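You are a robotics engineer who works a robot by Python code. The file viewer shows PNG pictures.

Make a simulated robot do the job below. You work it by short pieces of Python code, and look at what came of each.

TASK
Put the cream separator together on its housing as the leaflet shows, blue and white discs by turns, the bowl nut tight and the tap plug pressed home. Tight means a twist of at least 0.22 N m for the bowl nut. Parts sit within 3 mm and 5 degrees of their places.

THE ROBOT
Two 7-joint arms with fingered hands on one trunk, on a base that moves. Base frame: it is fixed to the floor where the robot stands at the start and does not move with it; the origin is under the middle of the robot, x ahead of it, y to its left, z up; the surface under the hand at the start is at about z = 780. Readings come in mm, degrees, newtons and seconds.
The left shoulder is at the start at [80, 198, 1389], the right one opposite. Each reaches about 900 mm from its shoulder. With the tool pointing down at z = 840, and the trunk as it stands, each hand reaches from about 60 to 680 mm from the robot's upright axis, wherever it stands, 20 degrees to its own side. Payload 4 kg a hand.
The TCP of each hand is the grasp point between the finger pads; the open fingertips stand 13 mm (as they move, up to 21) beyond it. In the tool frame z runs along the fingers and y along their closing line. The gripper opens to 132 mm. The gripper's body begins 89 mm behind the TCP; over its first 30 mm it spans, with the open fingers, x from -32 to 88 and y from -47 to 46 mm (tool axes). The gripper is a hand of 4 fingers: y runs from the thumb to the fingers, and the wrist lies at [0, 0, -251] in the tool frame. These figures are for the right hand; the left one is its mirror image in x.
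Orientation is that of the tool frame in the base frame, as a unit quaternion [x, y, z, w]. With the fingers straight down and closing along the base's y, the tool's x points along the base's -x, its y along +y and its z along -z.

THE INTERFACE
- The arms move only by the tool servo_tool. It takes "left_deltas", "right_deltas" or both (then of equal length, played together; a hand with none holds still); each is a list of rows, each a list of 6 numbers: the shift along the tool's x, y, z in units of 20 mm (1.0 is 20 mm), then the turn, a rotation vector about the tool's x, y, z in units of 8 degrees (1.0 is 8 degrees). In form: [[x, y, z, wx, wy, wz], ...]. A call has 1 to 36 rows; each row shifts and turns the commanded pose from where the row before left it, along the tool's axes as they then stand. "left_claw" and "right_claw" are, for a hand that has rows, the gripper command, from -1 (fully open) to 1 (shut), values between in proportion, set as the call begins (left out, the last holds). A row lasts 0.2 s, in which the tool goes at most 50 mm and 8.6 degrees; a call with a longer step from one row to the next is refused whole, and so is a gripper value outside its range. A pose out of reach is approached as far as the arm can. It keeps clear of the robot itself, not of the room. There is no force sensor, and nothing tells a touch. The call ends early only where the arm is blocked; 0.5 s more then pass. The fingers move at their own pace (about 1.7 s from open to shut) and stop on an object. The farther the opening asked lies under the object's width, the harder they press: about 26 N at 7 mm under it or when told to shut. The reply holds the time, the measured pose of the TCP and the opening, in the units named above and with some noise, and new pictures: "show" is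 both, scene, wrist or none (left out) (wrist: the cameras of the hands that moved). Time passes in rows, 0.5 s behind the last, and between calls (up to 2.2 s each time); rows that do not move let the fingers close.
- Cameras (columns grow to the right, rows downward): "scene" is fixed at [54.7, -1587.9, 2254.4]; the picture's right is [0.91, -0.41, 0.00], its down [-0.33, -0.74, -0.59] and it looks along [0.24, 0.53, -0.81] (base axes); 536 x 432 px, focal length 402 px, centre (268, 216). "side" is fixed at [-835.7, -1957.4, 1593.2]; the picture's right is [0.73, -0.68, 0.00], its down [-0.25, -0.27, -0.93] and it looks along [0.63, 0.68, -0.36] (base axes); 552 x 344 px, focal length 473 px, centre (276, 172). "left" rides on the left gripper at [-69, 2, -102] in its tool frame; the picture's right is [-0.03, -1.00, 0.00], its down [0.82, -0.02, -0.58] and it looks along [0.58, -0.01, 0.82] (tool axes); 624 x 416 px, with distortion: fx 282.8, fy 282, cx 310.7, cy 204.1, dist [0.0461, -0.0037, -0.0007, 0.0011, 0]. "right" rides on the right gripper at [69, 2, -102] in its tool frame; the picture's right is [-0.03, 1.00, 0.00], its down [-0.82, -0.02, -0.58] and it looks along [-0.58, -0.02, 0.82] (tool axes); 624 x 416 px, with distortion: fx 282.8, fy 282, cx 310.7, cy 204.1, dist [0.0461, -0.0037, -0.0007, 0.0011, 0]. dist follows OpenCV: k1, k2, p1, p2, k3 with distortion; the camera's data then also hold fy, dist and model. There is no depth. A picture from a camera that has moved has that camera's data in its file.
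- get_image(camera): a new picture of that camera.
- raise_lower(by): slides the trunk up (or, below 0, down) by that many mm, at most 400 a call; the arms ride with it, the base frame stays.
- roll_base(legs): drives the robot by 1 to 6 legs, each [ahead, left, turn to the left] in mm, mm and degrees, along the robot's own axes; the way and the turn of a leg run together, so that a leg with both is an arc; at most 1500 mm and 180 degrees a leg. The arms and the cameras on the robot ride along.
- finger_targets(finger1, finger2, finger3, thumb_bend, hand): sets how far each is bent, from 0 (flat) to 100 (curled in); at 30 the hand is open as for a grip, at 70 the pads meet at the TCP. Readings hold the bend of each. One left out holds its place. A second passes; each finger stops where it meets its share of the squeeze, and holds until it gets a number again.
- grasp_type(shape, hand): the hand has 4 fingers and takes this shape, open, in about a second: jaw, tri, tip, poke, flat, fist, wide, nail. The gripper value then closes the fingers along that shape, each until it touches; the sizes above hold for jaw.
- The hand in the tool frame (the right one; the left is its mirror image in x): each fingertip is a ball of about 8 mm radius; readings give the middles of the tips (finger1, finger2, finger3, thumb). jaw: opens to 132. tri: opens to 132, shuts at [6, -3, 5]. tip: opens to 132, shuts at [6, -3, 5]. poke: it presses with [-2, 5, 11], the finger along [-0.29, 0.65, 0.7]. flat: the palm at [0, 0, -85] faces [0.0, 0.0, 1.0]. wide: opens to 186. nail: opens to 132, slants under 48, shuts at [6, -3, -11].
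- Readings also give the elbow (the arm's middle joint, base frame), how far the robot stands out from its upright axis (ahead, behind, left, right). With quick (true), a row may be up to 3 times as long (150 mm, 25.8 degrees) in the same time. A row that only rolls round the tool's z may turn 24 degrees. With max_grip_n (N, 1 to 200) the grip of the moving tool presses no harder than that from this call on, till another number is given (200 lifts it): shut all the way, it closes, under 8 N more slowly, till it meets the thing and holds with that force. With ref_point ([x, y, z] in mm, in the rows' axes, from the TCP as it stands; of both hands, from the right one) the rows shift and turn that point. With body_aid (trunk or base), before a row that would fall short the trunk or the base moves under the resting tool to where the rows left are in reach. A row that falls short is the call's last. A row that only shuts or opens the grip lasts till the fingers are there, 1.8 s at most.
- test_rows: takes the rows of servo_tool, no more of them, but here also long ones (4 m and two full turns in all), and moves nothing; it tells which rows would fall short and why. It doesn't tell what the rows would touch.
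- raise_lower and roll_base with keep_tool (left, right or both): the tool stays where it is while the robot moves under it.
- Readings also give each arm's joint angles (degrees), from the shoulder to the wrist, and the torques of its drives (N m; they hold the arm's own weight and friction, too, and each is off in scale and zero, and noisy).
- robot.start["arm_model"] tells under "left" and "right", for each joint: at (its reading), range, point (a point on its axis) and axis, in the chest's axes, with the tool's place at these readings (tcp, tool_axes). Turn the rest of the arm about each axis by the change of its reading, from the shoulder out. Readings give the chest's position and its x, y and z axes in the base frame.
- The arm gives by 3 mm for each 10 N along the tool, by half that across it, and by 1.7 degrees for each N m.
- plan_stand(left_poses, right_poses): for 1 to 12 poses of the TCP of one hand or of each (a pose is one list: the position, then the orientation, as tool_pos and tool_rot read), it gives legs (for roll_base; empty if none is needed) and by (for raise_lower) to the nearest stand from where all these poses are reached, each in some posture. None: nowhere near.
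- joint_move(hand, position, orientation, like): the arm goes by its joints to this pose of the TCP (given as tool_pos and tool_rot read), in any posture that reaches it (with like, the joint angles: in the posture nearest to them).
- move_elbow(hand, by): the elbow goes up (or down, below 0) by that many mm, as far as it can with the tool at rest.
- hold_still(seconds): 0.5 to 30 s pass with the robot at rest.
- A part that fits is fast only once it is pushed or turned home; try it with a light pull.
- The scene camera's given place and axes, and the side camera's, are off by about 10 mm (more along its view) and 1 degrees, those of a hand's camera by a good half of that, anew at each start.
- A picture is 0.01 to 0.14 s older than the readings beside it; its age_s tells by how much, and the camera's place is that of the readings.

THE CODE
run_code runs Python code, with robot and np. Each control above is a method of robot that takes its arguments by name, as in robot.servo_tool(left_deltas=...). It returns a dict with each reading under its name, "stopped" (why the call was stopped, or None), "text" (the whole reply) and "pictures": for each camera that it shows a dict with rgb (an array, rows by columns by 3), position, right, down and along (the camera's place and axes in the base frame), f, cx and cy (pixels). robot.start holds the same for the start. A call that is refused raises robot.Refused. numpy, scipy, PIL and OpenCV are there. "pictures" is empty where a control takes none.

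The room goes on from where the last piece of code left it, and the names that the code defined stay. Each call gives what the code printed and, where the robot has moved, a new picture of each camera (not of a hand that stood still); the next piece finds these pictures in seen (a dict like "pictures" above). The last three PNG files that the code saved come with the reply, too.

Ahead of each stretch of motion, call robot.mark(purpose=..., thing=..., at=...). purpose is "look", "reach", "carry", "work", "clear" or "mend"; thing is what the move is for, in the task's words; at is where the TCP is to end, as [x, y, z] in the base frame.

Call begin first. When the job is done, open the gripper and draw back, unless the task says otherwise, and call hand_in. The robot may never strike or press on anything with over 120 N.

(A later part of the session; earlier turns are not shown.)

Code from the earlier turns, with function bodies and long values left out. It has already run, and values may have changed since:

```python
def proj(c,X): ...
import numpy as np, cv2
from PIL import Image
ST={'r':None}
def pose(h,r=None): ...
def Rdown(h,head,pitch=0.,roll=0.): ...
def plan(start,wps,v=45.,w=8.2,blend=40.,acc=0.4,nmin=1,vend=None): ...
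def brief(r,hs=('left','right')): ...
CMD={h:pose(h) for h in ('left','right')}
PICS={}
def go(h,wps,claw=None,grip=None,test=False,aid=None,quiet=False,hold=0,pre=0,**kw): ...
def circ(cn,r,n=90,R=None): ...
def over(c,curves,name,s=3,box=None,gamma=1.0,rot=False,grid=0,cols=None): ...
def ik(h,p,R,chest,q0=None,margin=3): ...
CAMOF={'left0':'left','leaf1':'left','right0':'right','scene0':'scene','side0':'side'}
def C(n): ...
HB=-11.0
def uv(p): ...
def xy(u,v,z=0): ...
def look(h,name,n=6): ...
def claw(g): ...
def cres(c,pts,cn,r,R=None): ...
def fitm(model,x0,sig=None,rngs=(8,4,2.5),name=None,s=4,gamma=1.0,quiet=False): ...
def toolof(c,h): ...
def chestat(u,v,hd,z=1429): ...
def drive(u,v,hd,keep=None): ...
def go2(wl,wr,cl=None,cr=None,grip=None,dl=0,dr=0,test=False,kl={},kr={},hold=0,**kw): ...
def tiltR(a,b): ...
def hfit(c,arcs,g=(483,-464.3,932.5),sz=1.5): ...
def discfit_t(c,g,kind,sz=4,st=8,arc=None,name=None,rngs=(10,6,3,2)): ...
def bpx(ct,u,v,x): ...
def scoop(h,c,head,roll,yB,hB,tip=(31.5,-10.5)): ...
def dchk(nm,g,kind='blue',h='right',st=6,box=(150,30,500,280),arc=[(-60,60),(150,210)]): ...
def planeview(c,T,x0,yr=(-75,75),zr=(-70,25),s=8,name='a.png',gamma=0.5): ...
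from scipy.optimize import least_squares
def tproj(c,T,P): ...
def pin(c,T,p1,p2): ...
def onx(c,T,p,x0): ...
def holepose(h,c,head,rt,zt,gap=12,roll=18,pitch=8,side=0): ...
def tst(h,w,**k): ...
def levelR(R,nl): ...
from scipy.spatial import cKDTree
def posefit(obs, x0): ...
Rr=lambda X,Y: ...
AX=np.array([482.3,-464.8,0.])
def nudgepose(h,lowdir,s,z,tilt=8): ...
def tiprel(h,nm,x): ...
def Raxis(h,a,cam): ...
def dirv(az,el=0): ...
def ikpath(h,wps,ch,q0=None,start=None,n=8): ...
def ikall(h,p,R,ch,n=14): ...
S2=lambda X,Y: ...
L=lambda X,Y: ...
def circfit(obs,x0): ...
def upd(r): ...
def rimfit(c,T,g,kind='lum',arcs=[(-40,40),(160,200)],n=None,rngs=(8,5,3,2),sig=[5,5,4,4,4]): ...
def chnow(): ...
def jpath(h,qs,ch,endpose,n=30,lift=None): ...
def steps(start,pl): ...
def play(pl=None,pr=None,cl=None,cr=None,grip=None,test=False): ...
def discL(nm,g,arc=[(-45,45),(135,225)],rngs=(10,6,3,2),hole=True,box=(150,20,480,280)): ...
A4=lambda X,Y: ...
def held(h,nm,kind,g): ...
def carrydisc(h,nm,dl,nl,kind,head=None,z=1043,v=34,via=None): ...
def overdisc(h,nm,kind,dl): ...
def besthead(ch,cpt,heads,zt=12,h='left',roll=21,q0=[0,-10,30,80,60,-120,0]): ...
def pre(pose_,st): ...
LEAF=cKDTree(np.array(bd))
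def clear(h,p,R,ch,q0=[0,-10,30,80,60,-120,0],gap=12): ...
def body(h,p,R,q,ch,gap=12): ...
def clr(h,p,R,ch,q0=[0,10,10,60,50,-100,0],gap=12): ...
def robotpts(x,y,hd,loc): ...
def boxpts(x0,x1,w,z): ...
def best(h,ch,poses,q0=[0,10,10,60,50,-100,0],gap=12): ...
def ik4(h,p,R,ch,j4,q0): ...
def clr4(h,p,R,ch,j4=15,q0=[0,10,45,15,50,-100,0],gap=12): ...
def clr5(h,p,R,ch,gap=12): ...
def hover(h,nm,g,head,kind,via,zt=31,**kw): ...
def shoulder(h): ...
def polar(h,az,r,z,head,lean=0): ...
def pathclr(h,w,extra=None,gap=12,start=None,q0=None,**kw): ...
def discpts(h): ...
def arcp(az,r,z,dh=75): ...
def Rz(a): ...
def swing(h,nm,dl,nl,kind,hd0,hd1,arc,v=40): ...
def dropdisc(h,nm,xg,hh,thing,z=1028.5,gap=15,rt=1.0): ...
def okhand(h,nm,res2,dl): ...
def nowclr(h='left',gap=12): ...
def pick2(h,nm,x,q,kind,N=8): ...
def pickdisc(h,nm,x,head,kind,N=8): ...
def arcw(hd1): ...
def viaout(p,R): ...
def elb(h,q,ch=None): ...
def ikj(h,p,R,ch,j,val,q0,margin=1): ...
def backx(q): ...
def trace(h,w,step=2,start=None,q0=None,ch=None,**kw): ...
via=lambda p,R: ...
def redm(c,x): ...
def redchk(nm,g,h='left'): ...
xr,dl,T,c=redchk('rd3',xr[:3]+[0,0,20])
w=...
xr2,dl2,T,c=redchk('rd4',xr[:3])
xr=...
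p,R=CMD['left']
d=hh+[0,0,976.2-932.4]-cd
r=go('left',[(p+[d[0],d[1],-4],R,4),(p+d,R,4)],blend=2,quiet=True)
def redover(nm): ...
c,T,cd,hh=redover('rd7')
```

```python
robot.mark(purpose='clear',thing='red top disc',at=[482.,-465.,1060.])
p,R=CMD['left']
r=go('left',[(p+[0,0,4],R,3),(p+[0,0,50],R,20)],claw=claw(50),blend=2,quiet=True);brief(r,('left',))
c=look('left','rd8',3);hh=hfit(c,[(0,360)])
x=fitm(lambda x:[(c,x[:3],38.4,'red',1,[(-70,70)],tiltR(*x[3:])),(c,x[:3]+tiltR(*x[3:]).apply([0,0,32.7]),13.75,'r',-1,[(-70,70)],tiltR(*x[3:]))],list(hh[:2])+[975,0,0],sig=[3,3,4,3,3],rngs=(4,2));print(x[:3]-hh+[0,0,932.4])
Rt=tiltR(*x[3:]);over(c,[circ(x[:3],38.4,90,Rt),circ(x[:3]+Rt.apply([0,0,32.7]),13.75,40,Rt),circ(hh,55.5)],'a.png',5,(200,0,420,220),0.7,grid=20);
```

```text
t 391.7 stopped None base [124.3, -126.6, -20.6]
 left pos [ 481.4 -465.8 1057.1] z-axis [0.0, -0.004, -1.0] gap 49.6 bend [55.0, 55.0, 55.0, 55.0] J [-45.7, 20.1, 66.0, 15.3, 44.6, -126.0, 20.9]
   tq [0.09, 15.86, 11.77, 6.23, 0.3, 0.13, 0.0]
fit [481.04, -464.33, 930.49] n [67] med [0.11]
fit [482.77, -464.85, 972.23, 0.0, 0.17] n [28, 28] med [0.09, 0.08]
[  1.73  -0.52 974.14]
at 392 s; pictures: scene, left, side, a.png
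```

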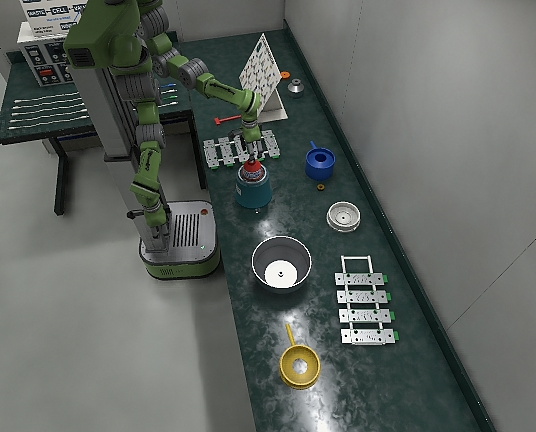

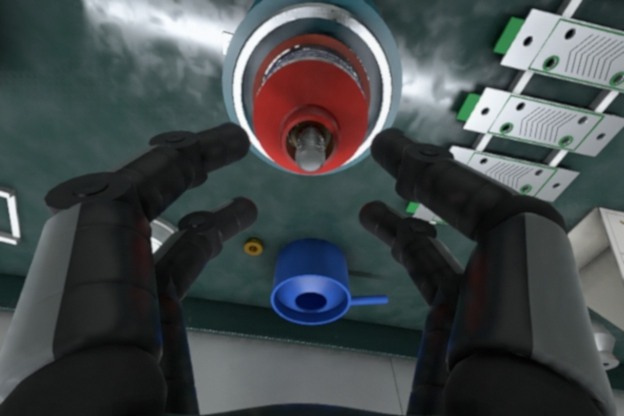

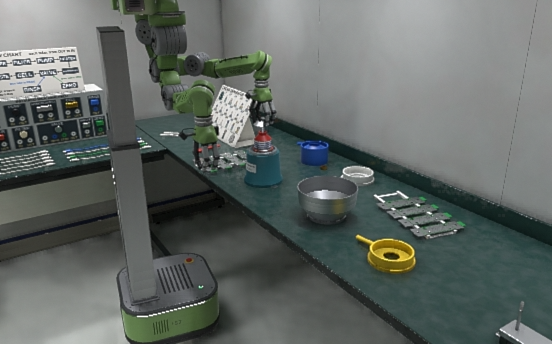

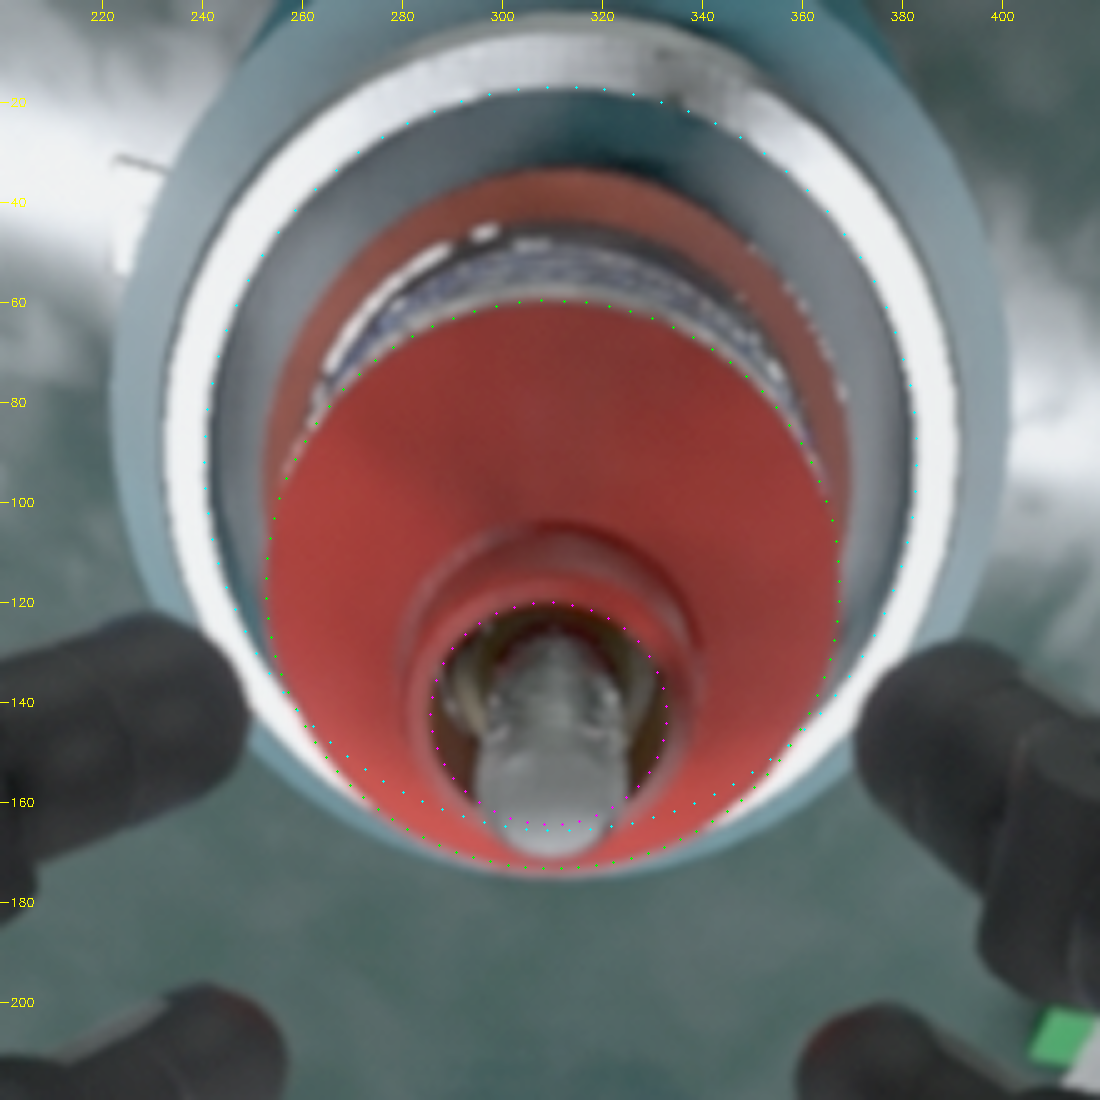

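```python
def sees(P,maxd=800):
    o=[]
    for n in PICS:
        if n not in CAMOF or CAMOF[n] not in('left','right'): continue
        cc=C(n);d=np.array(P,float)-cc['position']
        if d@cc['along']<=0.55*np.linalg.norm(d): continue
        q=proj(cc,P)[0]
        if 10<q[0]<614 and 10<q[1]<406 and np.linalg.norm(d)<maxd: o.append((round(np.linalg.norm(d)),n,np.round(q)))
    return sorted(o,key=lambda a:a[0])
def sheet(P,names,file,half=70,px=360,gamma=0.7,cols=4):
    ims=[]
    for n in names:
        cc=C(n);q=proj(cc,P)[0];hw=max(12,half*283/((np.array(P)-cc['position'])@cc['along']))
        im=over(cc,[],None,px/(2*hw),(q[0]-hw,q[1]-hw,q[0]+hw,q[1]+hw),gamma,grid=20)[:px,:px]
        im=np.ascontiguousarray(np.pad(im,((0,px-im.shape[0]),(0,px-im.shape[1]),(0,0))));cv2.putText(im,n,(5,px-8),0,0.6,(0,255,255),1);ims.append(im)
    while len(ims)%cols: ims.append(ims[0]*0)
    Image.fromarray(np.vstack([np.hstack(ims[i:i+cols]) for i in range(0,len(ims),cols)])).save(file)
a=sees([1002,133,820]);print(a);sheet([1002,133,820],[k[1] for k in a[:16]],'a.png')
a=sees([786.3,-562.7,786],480);print(a);sheet([786.3,-562.7,786],[k[1] for k in a[:16]],'b.png',half=30)
```

```text
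[(384, 'bf12', array([254., 397.])), (384, 'bf13', array([253., 399.])), (388, 'bf14', array([261., 379.])), (390, 'bf1', array([256., 379.])), (437, 'wm1', array([271., 398.])), (437, 'wm14', array([275., 398.])), (501, 'leaf1', array([337., 223.])), (525, 'B1L', array([470., 270.])), (545, 'leaf2', array([237., 244.])), (600, 'C1L', array([210., 176.]))]
[(201, 'base2', array([262., 207.])), (212, 'base4', array([258., 227.])), (212, 'base5', array([258., 226.])), (238, 'base6', array([266., 200.])), (277, 'b2b2', array([373., 289.])), (277, 'b2b3', array([377., 290.])), (282, 'base3', array([263., 158.])), (284, 'b2b', array([375., 274.])), (286, 'b2b4', array([364., 274.])), (297, 'b2a', array([370., 258.])), (304, 'base1', array([186., 174.])), (320, 'w1a2', array([241., 364.])), (328, 'w1a', array([247., 342.])), (427, 'h1', array([71., 58.])), (438, 'A_r1', array([329., 220.])), (462, 'r4', array([385., 299.])), (462, 'r5', array([385., 299.])), (463, 'r3', array([386., 299.])), (463, 'r6', array([385., 299.])), (463, 'r7', array([388., 298.])), (466, 'w1pL', array([556., 223.])), (466, 'w1qL', array([556., 223.])), (466, 'w1rL', array([556., 223.])), (467, 'w1vL', array([174., 271.])), (470, 'r2', array([382., 294.])), (473, 'w1oL', array([553., 217.])), (475, 'w1uL', array([178., 264.])), (477, 'b4', array([ 57., 406.])), (477, 'b5', array([ 57., 406.])), (479, 'd1f', array([268., 404.]))]
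at 392 s; pictures: a.png, b.png
```

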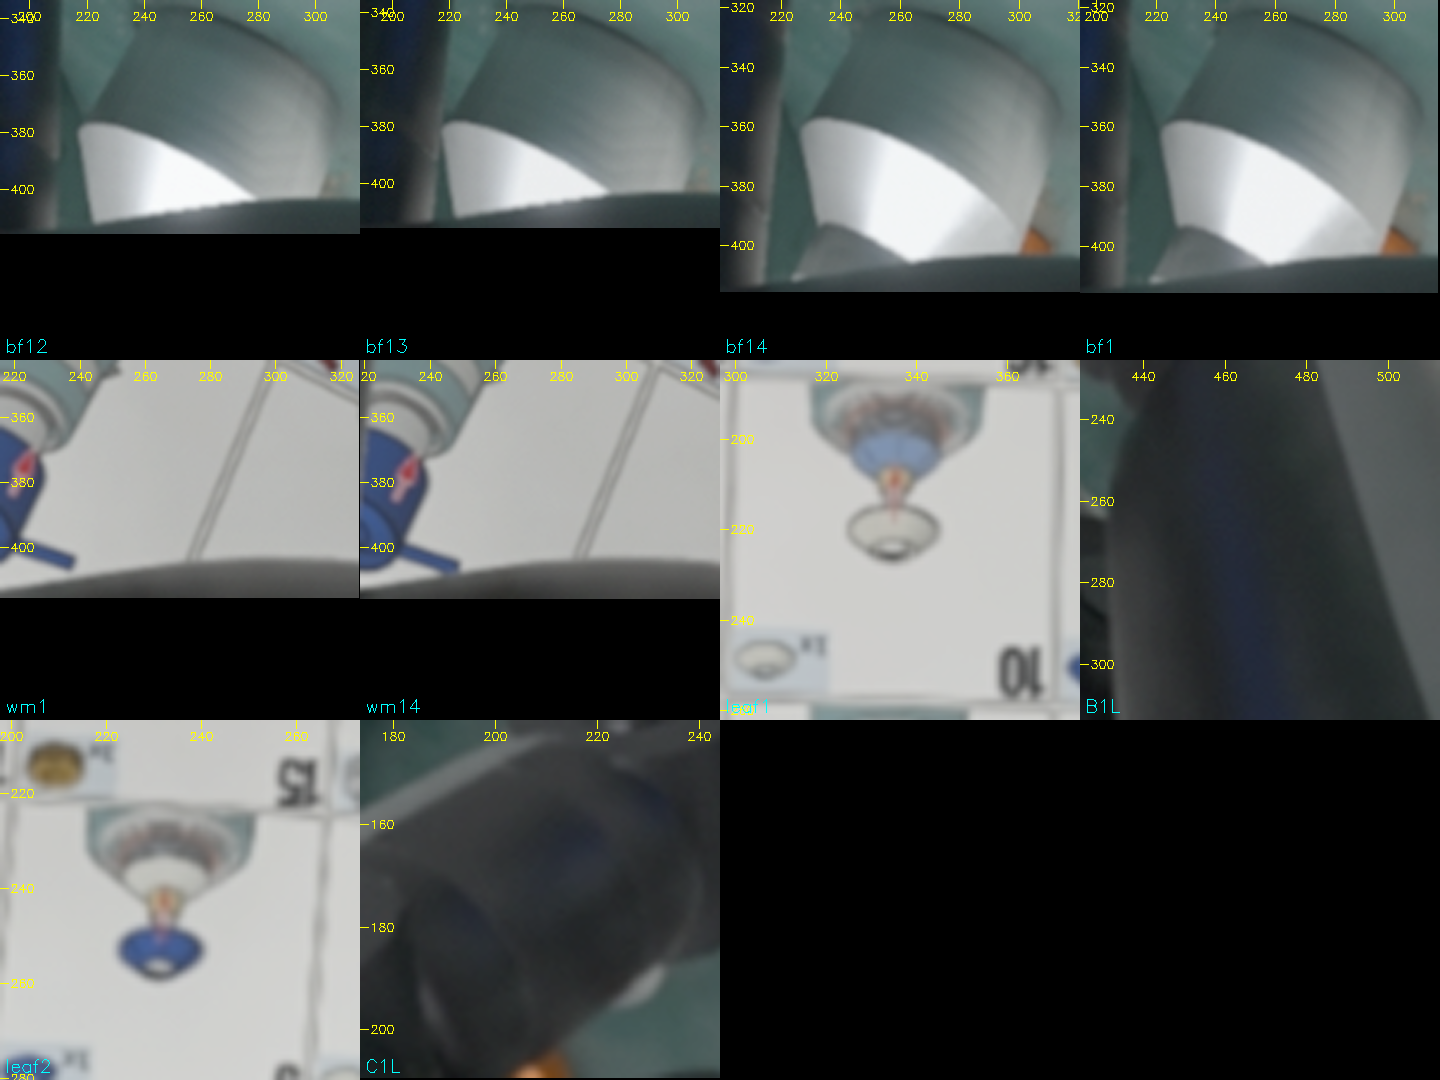

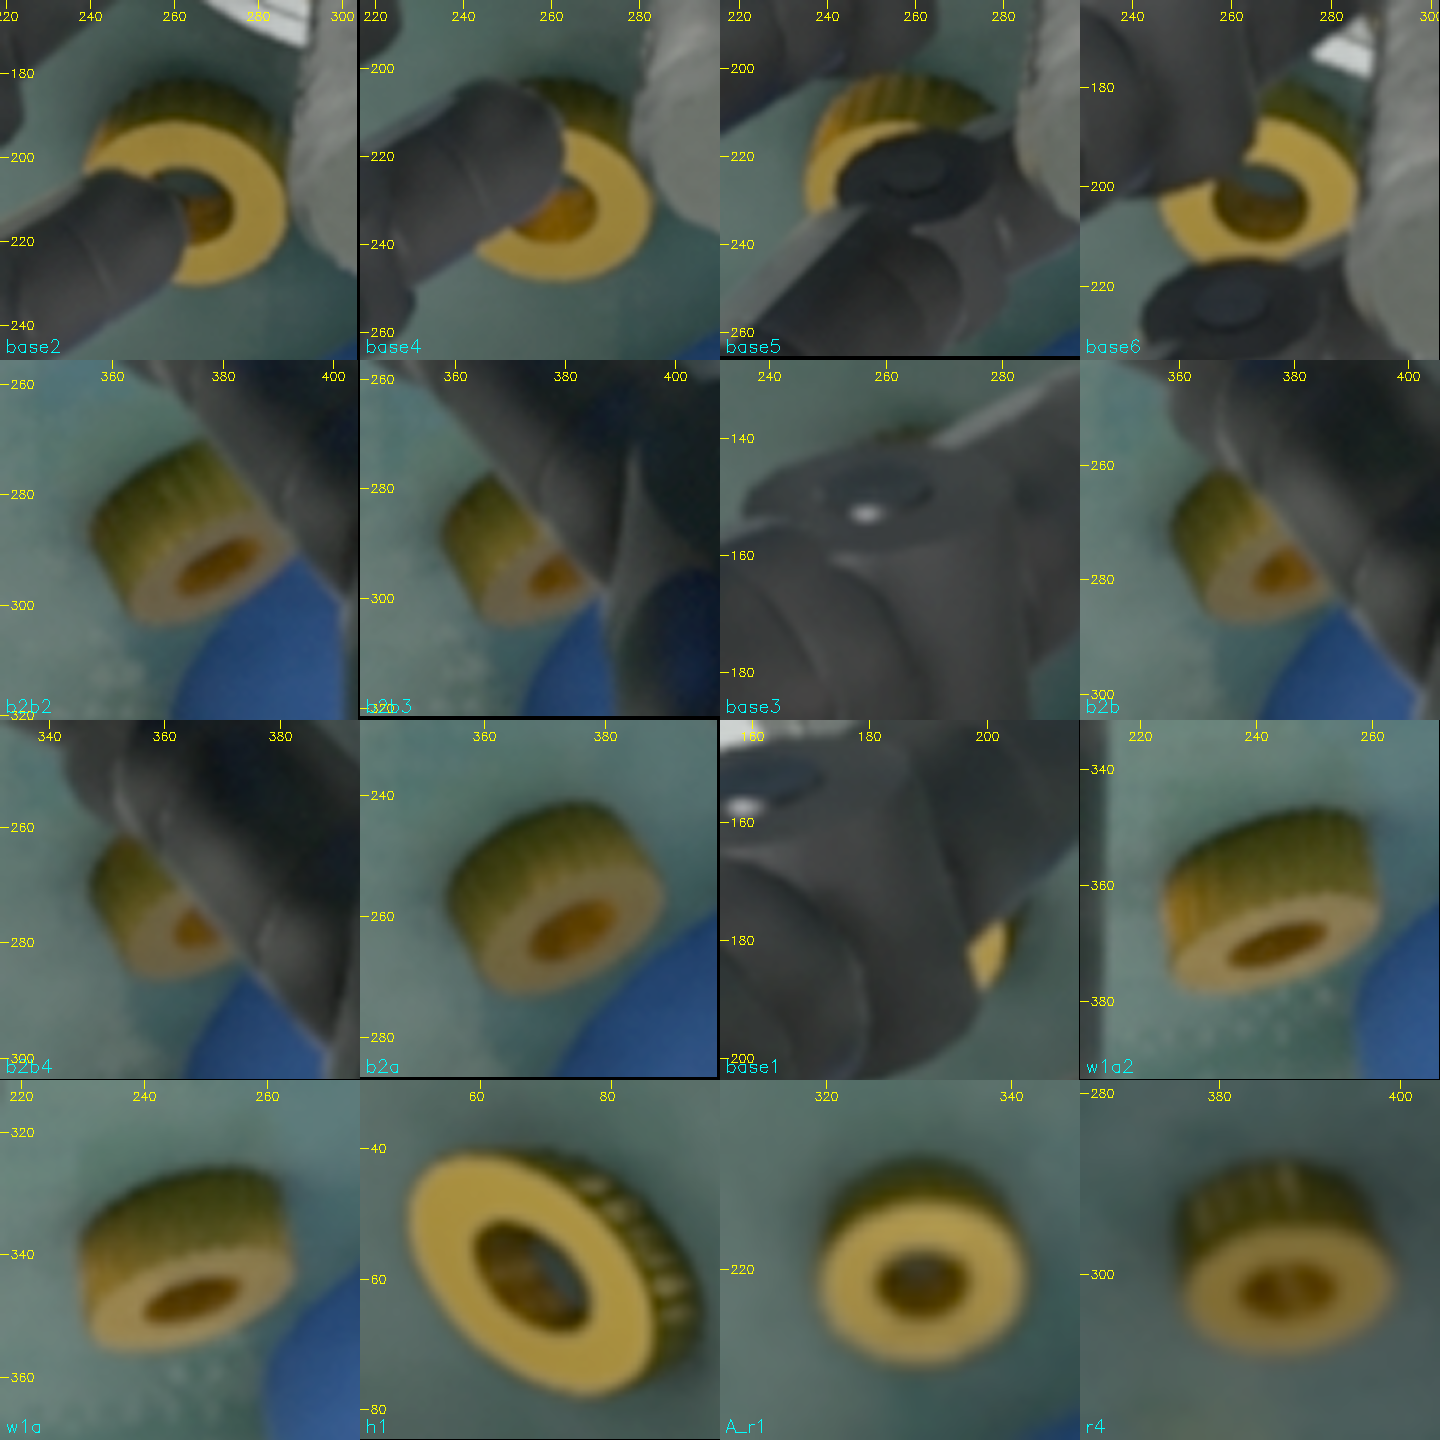

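```python
cs=[C(n) for n in('h1','A_r1','b2a','w1a')]
def nutm(x):
    M=[]
    for c in cs:
        M+=[(c,[x[0],x[1],x[2]],x[3],'yel',1,[(100,260)]),(c,[x[0],x[1],x[5]],x[3],'yel',1,[(-70,70)])]
    for c in cs[:2]: M+=[(c,[x[0],x[1],x[2]],x[4],'lum',-1,[(0,360)]),(c,[x[0],x[1],x[2]],x[3],'lum',1,[(-70,70)])]
    return M
xn=fitm(nutm,[786.3,-562.7,795,17,7.5,780],sig=[5,5,5,2,2,1],rngs=(4,2),name='a.png',s=5)
ims=[over(C(n),[],None,6,b,0.8,grid=20) for n,b in(('rd5',(540,280,624,380)),('rd6',(540,310,624,410)),('bf1',(210,316,320,416)))]
Image.fromarray(np.hstack([i[:600] for i in ims])).save('b.png')
ims=[over(C(n),[],None,12,(270,62,320,112),0.8,grid=10) for n in('scene0','sc5')]
Image.fromarray(np.hstack(ims)).save('c.png')
```

```text
fit [785.42, -561.52, 792.07, 16.22, 7.86, 779.88] n [32, 28, 32, 27, 32, 28, 32, 28, 72, 28, 72, 28] med [0.11, 0.66, 0.5, 1.96, 0.44, 0.09, 0.45, 0.96, 0.05, 0.08, 0.62, 0.86]
at 392 s; pictures: a.png, b.png, c.png
```

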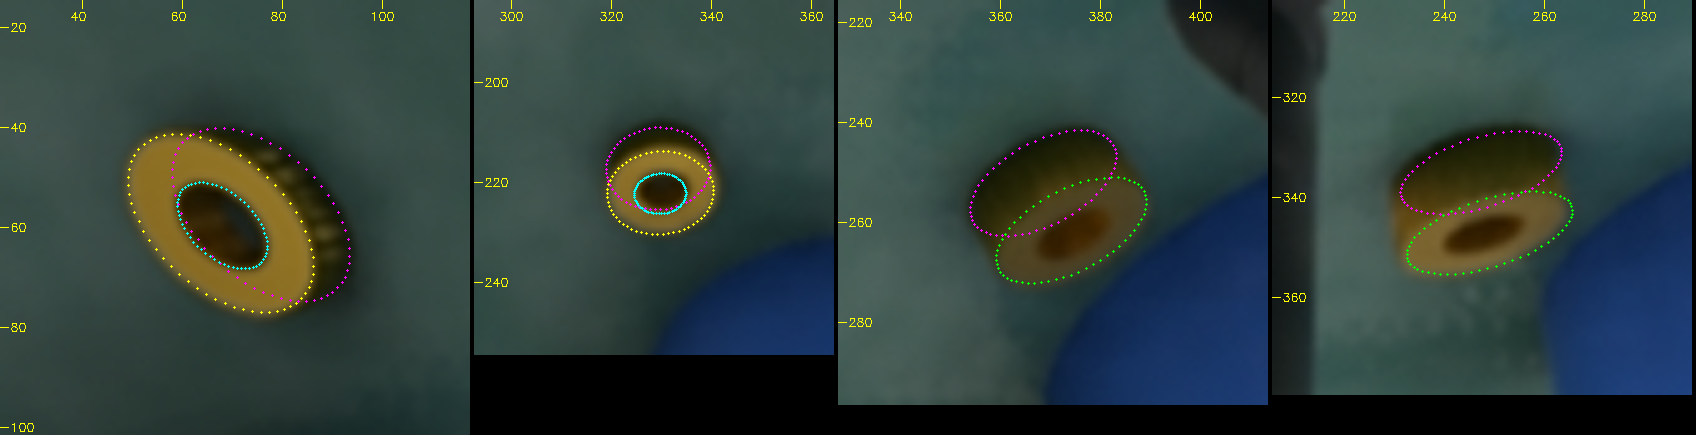

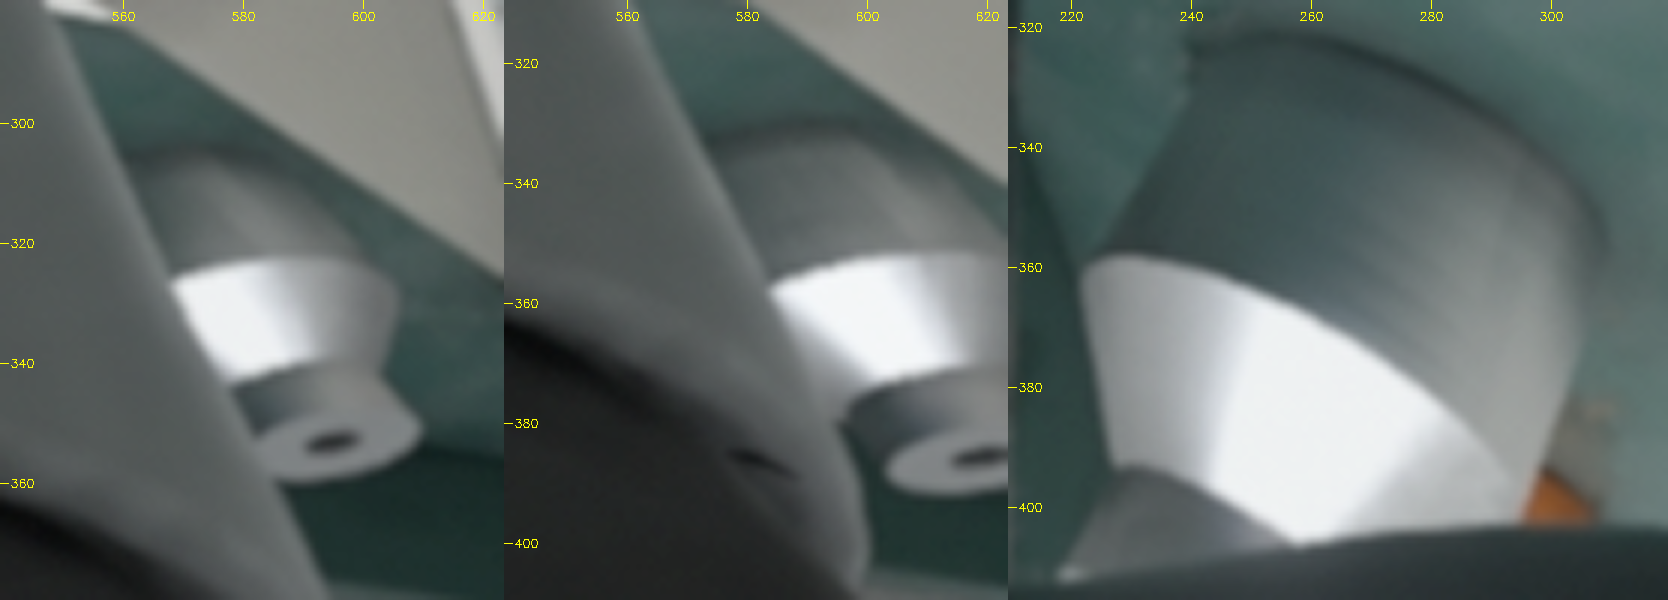

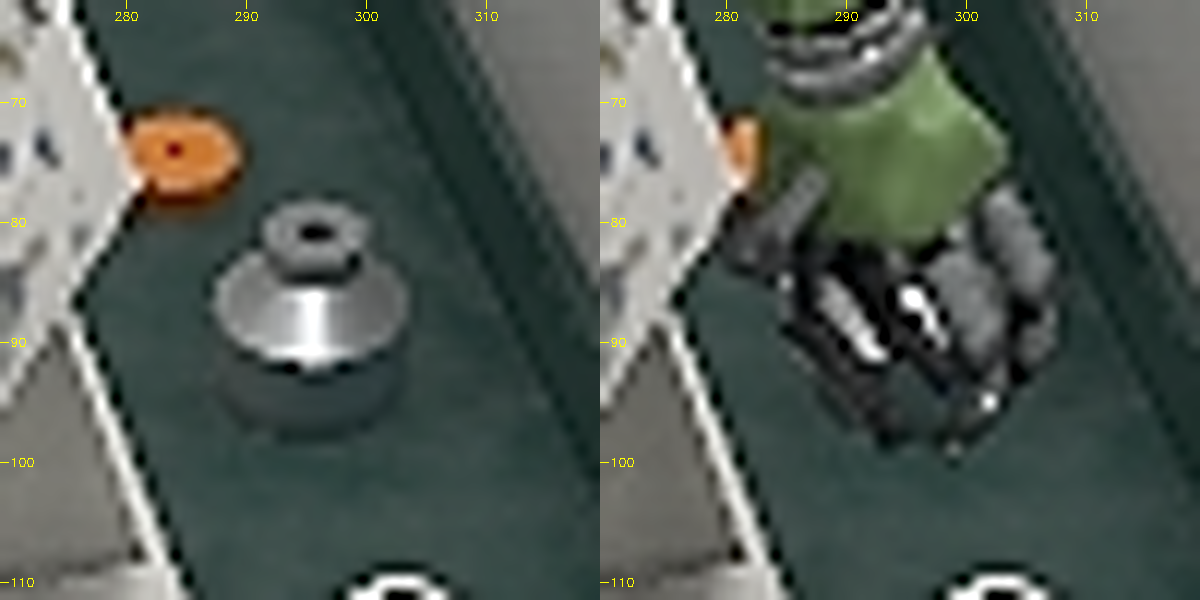

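```python
c1,c2,c3=C('bf1'),C('rd5'),C('rd6')
P1=lambda px:[(210+(x-1008)/6,316+y/6) for x,y in px]
P2=lambda px:[(540+x/6,280+y/6) for x,y in px]
P3=lambda px:[(540+(x-504)/6,310+y/6) for x,y in px]
obs=[(c1,P1([(1085,262),(1120,255),(1200,273),(1300,320),(1400,382),(1480,450)]),'sh'),(c1,P1([(1115,468),(1140,466),(1200,488),(1280,535)]),'nb'),(c1,P1([(1230,42),(1280,35),(1400,62),(1500,115),(1580,185)]),'bot'),
(c2,P2([(175,285),(250,262),(320,256),(375,270)]),'sh'),(c2,P2([(235,382),(280,366),(340,360)]),'nb'),(c2,P2([(300,483),(360,474),(410,450),(423,430)]),'top'),(c2,P2([(332,441)]),'c'),
(c3,P3([(772,288),(850,263),(950,250)]),'sh'),(c3,P3([(865,393),(900,378),(960,366)]),'nb'),(c3,P3([(887,467),(910,490),(960,494)]),'top'),(c3,P3([(982,457)]),'c')]
def f(x):
    o=[]
    for c,px,k in obs:
        if k=='c': o+=list(3*(proj(c,[x[0],x[1],x[6]])[0]-px[0]))
        else:
            r_,z={'sh':(x[2],x[3]),'nb':(x[4],x[5]),'top':(x[4],x[6]),'bot':(x[2],780)}[k];o+=list(cres(c,np.array(px),[x[0],x[1],z],r_))
    return np.array(o)
s=least_squares(f,[1002,133,46,822,25,845,860]);print(np.round(s.x,1),np.abs(s.fun).mean(),uv(np.array([s.x[0],s.x[1],0])));HX=s.x
```

```text
[995.9 130.4  48.5 824.3  26.2 846.9 861.6] 0.5415668207201263 [952.68 317.98   0.  ]
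at 392 s; pictures: none, as the robot has not moved
```

```python
HOOD=np.array([995.9,130.4,780.]);NUT=np.array([785.4,-561.5,780.])
def cyl(c,r,z0,z1,cap=True,d=8):
    P=[circ([c[0],c[1],z],r,max(8,int(6.3*r/d))) for z in np.arange(z0,z1+.1,(z1-z0)/max(1,int((z1-z0)/d)))]
    if cap: P+=[circ([c[0],c[1],z1],rr,max(4,int(6.3*rr/d))) for rr in np.arange(0,r,d)]
    return np.vstack(P)
LEAF0=LEAF.data.copy()
OB={'leaf':LEAF0,'housing':np.vstack([cyl(AX,80,780,930),cyl(AX,48,930,980),cyl(AX,26,980,1016),cyl(AX,7,1000,1031)]),'blue':np.vstack([cyl([834.7,-454.3],66,780,861),np.linspace([848,-390,840],[865,-309,835],12)]),'chamber':cyl([786,-764],69,780,821),'tank':cyl([417,-904],113,800,899),'hood':np.vstack([cyl(HOOD,48,780,825),cyl(HOOD,26,825,862)]),
 'wall':np.array([xy(1090,v,z) for v in range(-1300,700,15) for z in range(780,900,20)]+[xy(1110,v,z) for v in range(-1300,700,20) for z in range(900,1400,20)])}
def useobs(*ks):
    global LEAF
    LEAF=cKDTree(np.vstack([OB[k] for k in ks]))
for st in [(345,-70,-10),(350,-50,-10),(345,-100,-10)]:
  for cz in (1405,1430):
    ch=chestat(*st,z=cz);print(st,cz)
    useobs('leaf','wall')
    o=[]
    for hd in(-40,-10,20,50,80,110):
        a=clr('left',HOOD+[0,0,78],Rdown('left',hd),ch,[20,10,60,30,40,-110,0],70);o.append('%d: %.0f(%d) j7 %d'%(hd,a[0],a[1],a[2][6]))
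    print('  L',o,np.round(a[2]))
    useobs('housing','blue','chamber');o=[]
    for hd in(-10,20,40,65,90,-90,-115):
        a=clr('right',NUT+[0,0,14],Rdown('right',hd),ch,[0,10,60,30,40,-110,0],45);o.append('%d: %.0f(%d) j7 %d'%(hd,a[0],a[1],a[2][6]))
    print('  R',o,np.round(a[2]))
```

```text
(345, -70, -10) 1405
  L ['-40: 48(4) j7 -112', '-10: 49(4) j7 -82', '20: 52(4) j7 -53', '50: 52(4) j7 -23', '80: 53(4) j7 6', '110: 55(4) j7 36'] [ 33.  30.  31.  17.  28. -93.  36.]
  R ['-10: -10(9) j7 -80', '20: -7(9) j7 -109', '40: 9(9) j7 -129', '65: 24(8) j7 -154', '90: -110(9) j7 -168', '-90: 10(9) j7 0', '-115: 17(8) j7 23'] [  4.  27.  25.  19.  24. -84.  24.]
(345, -70, -10) 1430
  L ['-40: 58(4) j7 -114', '-10: 59(4) j7 -85', '20: 60(4) j7 -55', '50: 61(4) j7 -25', '80: 62(4) j7 4', '110: 63(4) j7 33'] [ 33.  35.  22.  17.  25. -87.  34.]
  R ['-10: -10(9) j7 -82', '20: -7(9) j7 -112', '40: 9(9) j7 -132', '65: 24(8) j7 -157', '90: -114(9) j7 -168', '-90: 10(9) j7 -3', '-115: 17(8) j7 21'] [  4.  35.  12.  18.  22. -77.  22.]
(350, -50, -10) 1405
  L ['-40: 44(4) j7 -109', '-10: 45(4) j7 -79', '20: 47(4) j7 -50', '50: 48(4) j7 -20', '80: 49(4) j7 9', '110: 52(4) j7 38'] [ 31.  24.  37.  18.  28. -95.  39.]
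  R ['-10: -10(9) j7 -82', '20: -7(9) j7 -112', '40: 9(9) j7 -132', '65: 24(8) j7 -156', '90: -113(9) j7 -168', '-90: 10(9) j7 -3', '-115: 17(8) j7 21'] [  6.  27.  25.  19.  24. -84.  22.]
(350, -50, -10) 1430
  L ['-40: 54(4) j7 -111', '-10: 55(4) j7 -82', '20: 56(4) j7 -52', '50: 57(4) j7 -22', '80: 58(4) j7 6', '110: 60(4) j7 36'] [ 31.  28.  29.  17.  26. -89.  37.]
  R ['-10: -10(9) j7 -85', '20: -7(9) j7 -115', '40: 9(9) j7 -135', '65: 24(8) j7 -160', '90: -116(9) j7 -168', '-90: 10(9) j7 -5', '-115: 17(8) j7 19'] [  6.  35.  12.  18.  22. -77.  19.]
(345, -100, -10) 1405
  L ['-40: 53(4) j7 -116', '-10: 54(4) j7 -86', '20: 55(4) j7 -56', '50: 56(4) j7 -26', '80: 57(4) j7 2', '110: 58(4) j7 32'] [ 35.  36.  24.  16.  27. -91.  32.]
  R ['-10: -10(9) j7 -76', '20: -7(9) j7 -106', '40: 9(9) j7 -125', '65: 24(8) j7 -150', '90: -105(9) j7 -168', '-90: 10(9) j7 2', '-115: 17(8) j7 27'] [  1.  24.  28.  19.  24. -85.  28.]
(345, -100, -10) 1430
  L ['-40: 65(4) j7 -119', '-10: 65(4) j7 -89', '20: 66(4) j7 -59', '50: 66(9) j7 -29', '80: 67(9) j7 0', '110: 66(9) j7 30'] [ 35.  43.  12.  16.  24. -85.  30.]
  R ['-10: -10(9) j7 -79', '20: -7(9) j7 -108', '40: 9(9) j7 -128', '65: 24(8) j7 -153', '90: -109(9) j7 -168', '-90: 10(9) j7 0', '-115: 17(8) j7 25'] [  1.  31.  17.  18.  22. -78.  25.]
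at 392 s; pictures: none, as the robot has not moved
```

```python
def ride(h,st,dz=0):
    x,y,hd=ST['r']['robot x, y, heading'];t=xy(st[0],st[1],0);R_=Rz(st[2]+HB-hd);p,R=CMD[h]
    return R_.apply(p-[x,y,0])+t+[0,0,dz],R_*R
def pclr(h,w,obs,ch=None,start=None,q0=None,gap=12,extra=None,show=3,**kw):
    useobs(*obs);ch=ch or chnow();pl=plan(start or CMD[h],w,**kw);q=np.array(ST['r'][h+'_joint angles'] if q0 is None else q0,float);o=[]
    for i,(p,R) in enumerate(pl):
        q,ep,er=ik(h,p,R,ch,q);S=body(h,p,R,q,ch,gap)
        if extra is not None: S=np.vstack([S,np.c_[p+R.apply(extra),np.zeros(len(extra)),np.full(len(extra),10)]])
        d=LEAF.query(S[:,:3])[0]-S[:,3];o.append(d.min())
        if show and (i%show==0 or i==len(pl)-1): print(i,np.round(p),np.round(q),'clr %.0f(%d)'%(d.min(),S[d.argmin(),4]),'back %.0f'%backx(q) if q[0]>2 else '','ERR %.1f'%(ep+er) if ep+er>0.5 else '')
    print(h,'rows',len(pl),'min clr %.0f at %d'%(min(o),np.argmin(o)));return q
stE=(345,-90,-10);ch=chestat(*stE,z=1429)
sl,sr=ride('left',stE,24),ride('right',stE,24);print(sl[0],sr[0])
RH=Rdown('left',35);RN=Rdown('right',60)
wl=[(np.array([880,-200,1000.]),Rdown('left',15)),(np.array([975,-10,935.]),RH),(HOOD+[0,0,140],RH,35),(HOOD+[0,0,115],RH,18)]
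wr=[(np.array([560,-690,990.]),Rdown('right',20)),(NUT+[-25,-30,135],RN),(NUT+[0,0,60],RN,20)]
ql=pclr('left',wl,('leaf','wall','hood','housing','blue'),ch,sl,gap=72,blend=70)
qr=pclr('right',wr,('housing','blue','chamber','tank'),ch,sr,gap=45,blend=70)
```

```text
[ 677.01 -495.49 1080.97] [ 228.48 -694.81 1043.42]
0 [ 683. -487. 1079.] [ -45.   21.   66.   15.   46. -128.   22.] clr 156(9)  
3 [ 747. -394. 1053.] [ -34.    3.   76.   24.   48. -131.   17.] clr 178(9)  
6 [ 821. -287. 1024.] [ -18.   -6.   78.   30.   46. -128.    5.] clr 159(9)  
9 [ 890. -178.  992.] [  -2.   -5.   73.   30.   42. -122.   -7.] clr 75(9)  
12 [948. -64. 954.] [  13.    4.   61.   27.   37. -114.  -15.] clr 64(8) back 17 
15 [983.  46. 929.] [  26.   17.   44.   27.   34. -108.  -25.] clr 56(9) back 43 
18 [996. 128. 905.] [  34.   30.   27.   27.   31. -101.  -37.] clr 34(9) back 65 
19 [996. 130. 895.] [ 35.  32.  24.  26.  30. -99. -38.] clr 26(9) back 68 
left rows 20 min clr 26 at 19
0 [ 239. -695. 1042.] [  83.  -41.   90.   61.   57. -143. -129.] clr 179(9) back 5 
3 [ 353. -693. 1023.] [  64.  -44.   88.   64.   53. -139. -123.] clr 131(9) back -49 
6 [ 484. -691. 1002.] [  43.  -34.   85.   54.   48. -132. -119.] clr 114(9) back -74 
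9 [ 609. -666.  972.] [  25.  -18.   73.   44.   44. -125. -123.] clr 109(3) back -49 
12 [ 720. -611.  928.] [  11.    2.   49.   45.   40. -118. -134.] clr 86(3) back 12 
15 [ 775. -573.  868.] [   4.   16.   34.   34.   31. -101. -143.] clr 42(9) back 57 
17 [ 785. -562.  840.] [   2.   21.   27.   30.   28.  -94. -145.] clr 27(9)  
right rows 18 min clr 27 at 17
at 392 s; pictures: none, as the robot has not moved
```

```python
wr=[(np.array([400,-810,1010.]),Rdown('right',5)),(np.array([630,-730,965.]),Rdown('right',35)),(NUT+[-20,-25,125],RN),(NUT+[0,0,60],RN,20)]
qr=pclr('right',wr,('housing','blue','chamber','tank'),ch,sr,gap=45,blend=90,show=2)
```

```text
0 [ 238. -701. 1042.] [  83.  -39.   89.   60.   57. -144. -128.] clr 177(9) back 6 
2 [ 297. -741. 1030.] [  73.  -31.   88.   50.   52. -137. -128.] clr 128(9) back -17 
4 [ 375. -784. 1015.] [  62.  -18.   85.   36.   46. -128. -130.] clr 102(9) back -24 
6 [ 462. -787.  998.] [  51.  -11.   78.   33.   43. -125. -131.] clr 85(9) back -24 
8 [ 546. -759.  982.] [  40.   -8.   74.   32.   41. -121. -133.] clr 85(9) back -23 
10 [ 624. -721.  962.] [  29.   -3.   68.   29.   39. -116. -136.] clr 133(3) back -11 
12 [ 691. -666.  938.] [  18.    1.   63.   27.   36. -111. -139.] clr 110(9) back 3 
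14 [ 744. -609.  908.] [   9.    6.   56.   23.   33. -104. -143.] clr 91(9) back 25 
16 [ 774. -575.  869.] [   4.   14.   47.   17.   28.  -94. -146.] clr 44(9) back 52 
18 [ 785. -562.  840.] [   2.   20.   38.   15.   25.  -87. -147.] clr 27(9)  
right rows 19 min clr 27 at 18
at 392 s; pictures: none, as the robot has not moved
```

```python
robot.mark(purpose='reach',thing='hood and bowl nut',at=[996.,130.,858.])
z0=ST['r']['chest position'][2];r=upd(robot.raise_lower(by=24));dz=r['chest position'][2]-z0;print(dz)
for h in('left','right'): CMD[h]=pose(h)
r=drive(*stE);print(uv(np.array(r['robot x, y, heading'][:2]+[0])))
ql=pclr('left',wl,('leaf','wall','hood','housing','blue'),gap=66,blend=70,show=0)
qr=pclr('right',wr,('housing','blue','chamber','tank'),gap=42,blend=90,show=0)
t=go2(wl,wr,test=True,kl=dict(blend=70),kr=dict(blend=90));print(t)
```

```text
8.799999999999955
leg [194.12960111966677, 44.24479140467769, -0.3999999999999986]
t 394.9 stopped None base [322.6, -156.5, -21.1]
 left pos [ 684.4 -496.2 1065.9] z-axis [-0.004, -0.004, -1.0] gap 49.6 bend [55.0, 55.0, 55.0, 55.0] J [-45.7, 20.1, 65.1, 16.6, 45.1, -126.8, 21.4]
   tq [-1.16, 15.18, 12.17, 6.81, 0.36, 0.07, 0.03]
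 right pos [ 240.6 -698.2 1030. ] z-axis [0.0, 0.002, -1.0] gap 13.4 bend [65.0, 66.0, 65.0, 66.0] J [84.6, -41.6, 90.2, 60.1, 53.9, -139.7, -131.7]
   tq [-0.17, 6.23, 10.2, 6.6, 0.09, -0.17, -0.05]
wanted [ 321.49 -154.18] -21.0
[346.53 -92.07   0.  ]
left rows 20 min clr 25 at 19
right rows 19 min clr 26 at 18
20 every row is in reach
left fingertips at the last pose, as now bent (base frame): [[999.0, 92.0, 892.0], [1028.0, 114.0, 892.0], [991.0, 167.0, 891.0], [961.0, 146.0, 891.0]]
right fingertips at the last pose, as now bent (base frame): [[763.0, -568.0, 837.0], [781.0, -537.0, 838.0], [807.0, -552.0, 837.0], [789.0, -583.0, 837.0]]
True
at 395 s; pictures: scene, right, left, side
```

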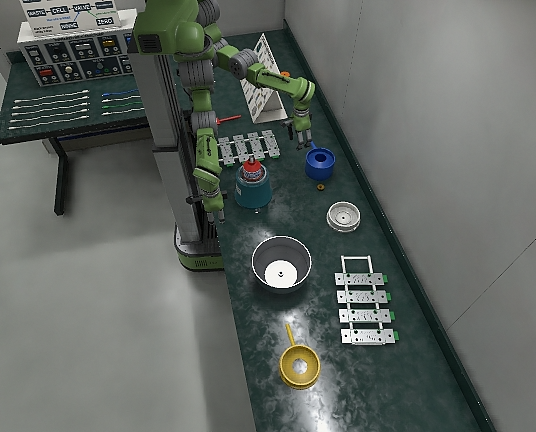

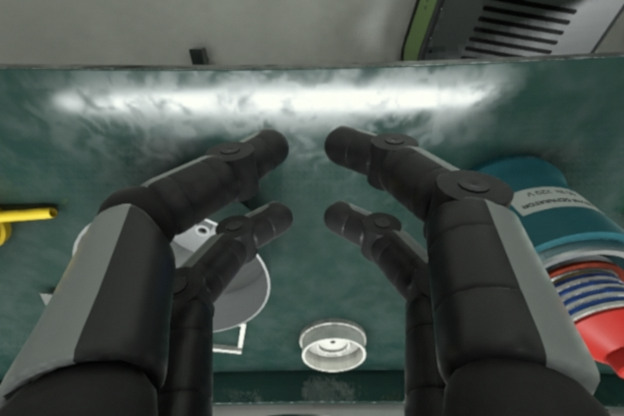

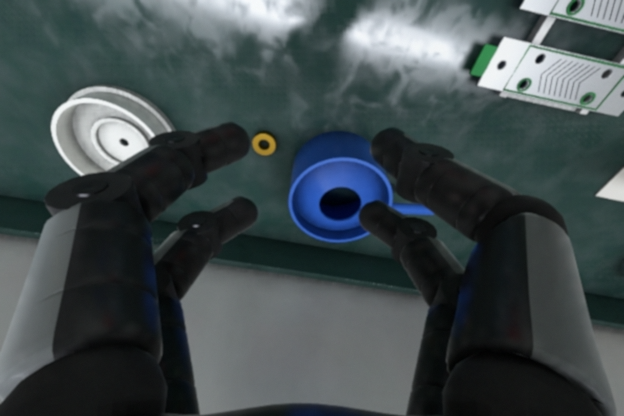

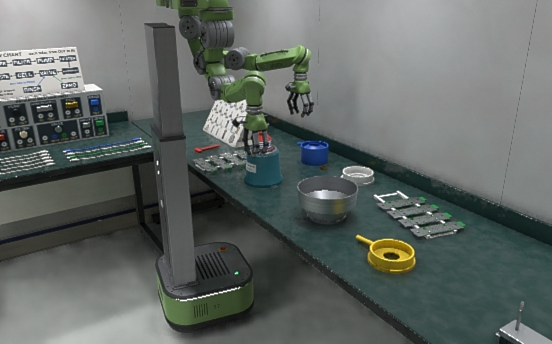

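```python
cR=look('right','E_R',4);cL=look('left','E_L',4);print(ST['r']['chest position'])
over(cR,[],'b.png',5,(470,140,624,390),0.8,grid=20)
r=go2(wl,wr,cl=claw(66),cr=claw(42),kl=dict(blend=70),kr=dict(blend=90))
cL=look('left','ho1',3);cR=look('right','nu1',3)
```

```text
[327.3, -158.8, 1429.3]
rows 20 [array([-0.6,  0.2,  0.7]), array([0.1, 1.3, 2.9])]
t 400.1 stopped None base [322.4, -156.5, -21.1]
 left pos [995.3 130.6 895.7] z-axis [-0.003, -0.003, -1.0] gap 65.0 bend [50.0, 50.0, 50.0, 50.0] J [35.3, 26.7, 35.8, 19.9, 30.6, -98.9, -39.1]
   tq [-0.57, 16.0, 11.59, 6.26, 0.3, 0.08, 0.0]
 right pos [ 785.5 -560.2  842.9] z-axis [0.003, -0.001, -1.0] gap 39.7 bend [57.0, 57.0, 57.0, 58.0] J [1.6, 15.0, 35.7, 29.7, 29.2, -95.9, -143.6]
   tq [-0.33, 14.36, 10.5, 6.91, 0.02, -0.12, -0.08]
at 400 s; pictures: scene, right, left, side, b.png
```

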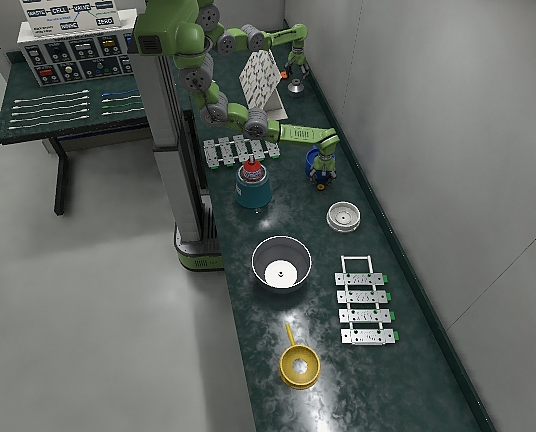

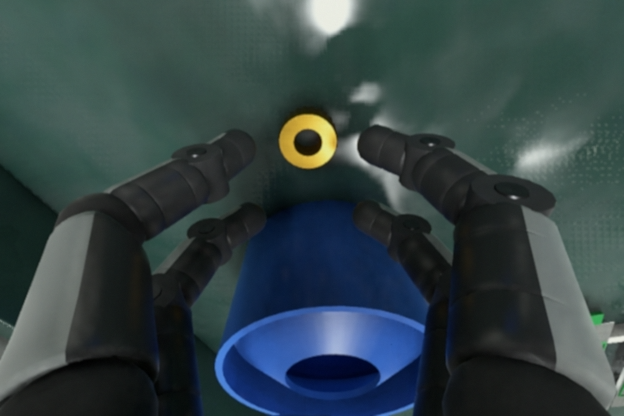

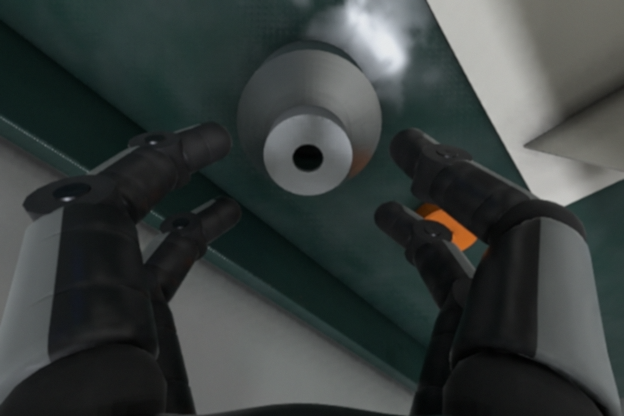

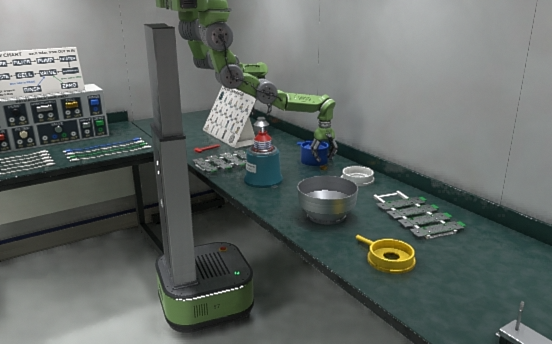

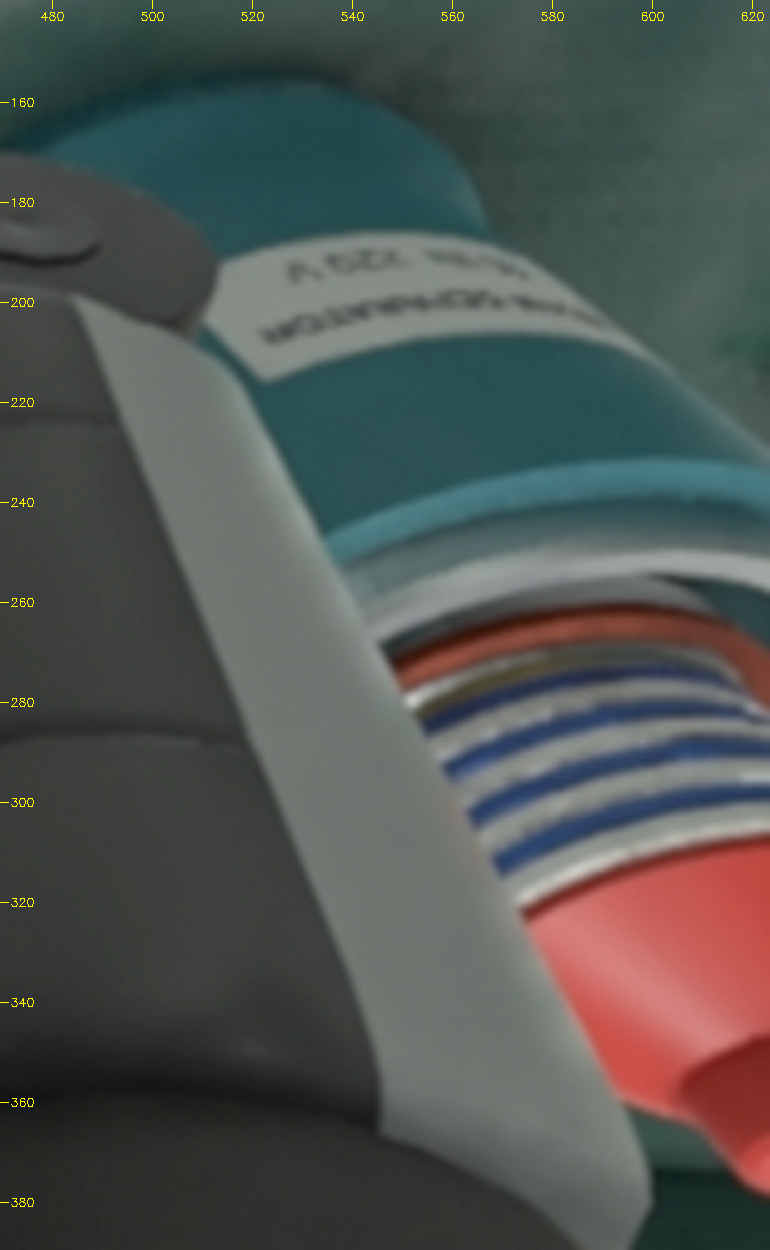

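```python
xh=fitm(lambda x:[(cL,[x[0],x[1],x[2]],x[3],'lum',1,[(0,360)]),(cL,[x[0],x[1],x[2]],x[4],'lum',-1,[(0,360)]),(cL,[x[0],x[1],x[6]],x[5],'lum',1,[(-70,70)]),(cL,[x[0],x[1],780],x[5],'lum',0,[(-35,35)])],[996,130.4,861.6,25,8,48,824],sig=[5,5,3,3,3,3,3],rngs=(6,3,2),name='a.png',s=5,gamma=0.6)
xn=fitm(lambda x:[(cR,[x[0],x[1],x[2]],x[3],'lum',1,[(0,360)]),(cR,[x[0],x[1],x[2]],x[4],'lum',-1,[(0,360)]),(cR,[x[0],x[1],780],x[3],'yel',1,[(-50,50)])],[785.4,-561.5,792,16.2,7.8],sig=[5,5,2,2,2],rngs=(5,3,2),name='b.png',s=8,gamma=0.6)
TL=toolof(PICS['ho1'],'left');TR=toolof(PICS['nu1'],'right');print(TL[0],TR[0])
```

```text
fit [997.74, 129.94, 863.99, 23.44, 7.97, 45.76, 825.12] n [72, 72, 28, 13] med [0.07, 0.08, 0.14, 0.07]
fit [787.93, -557.41, 780.08, 17.56, 8.62] n [72, 72, 20] med [0.06, 0.06, 0.08]
[995.61 130.05 897.37] [ 785.57 -559.96  839.97]
at 400 s; pictures: a.png, b.png
```

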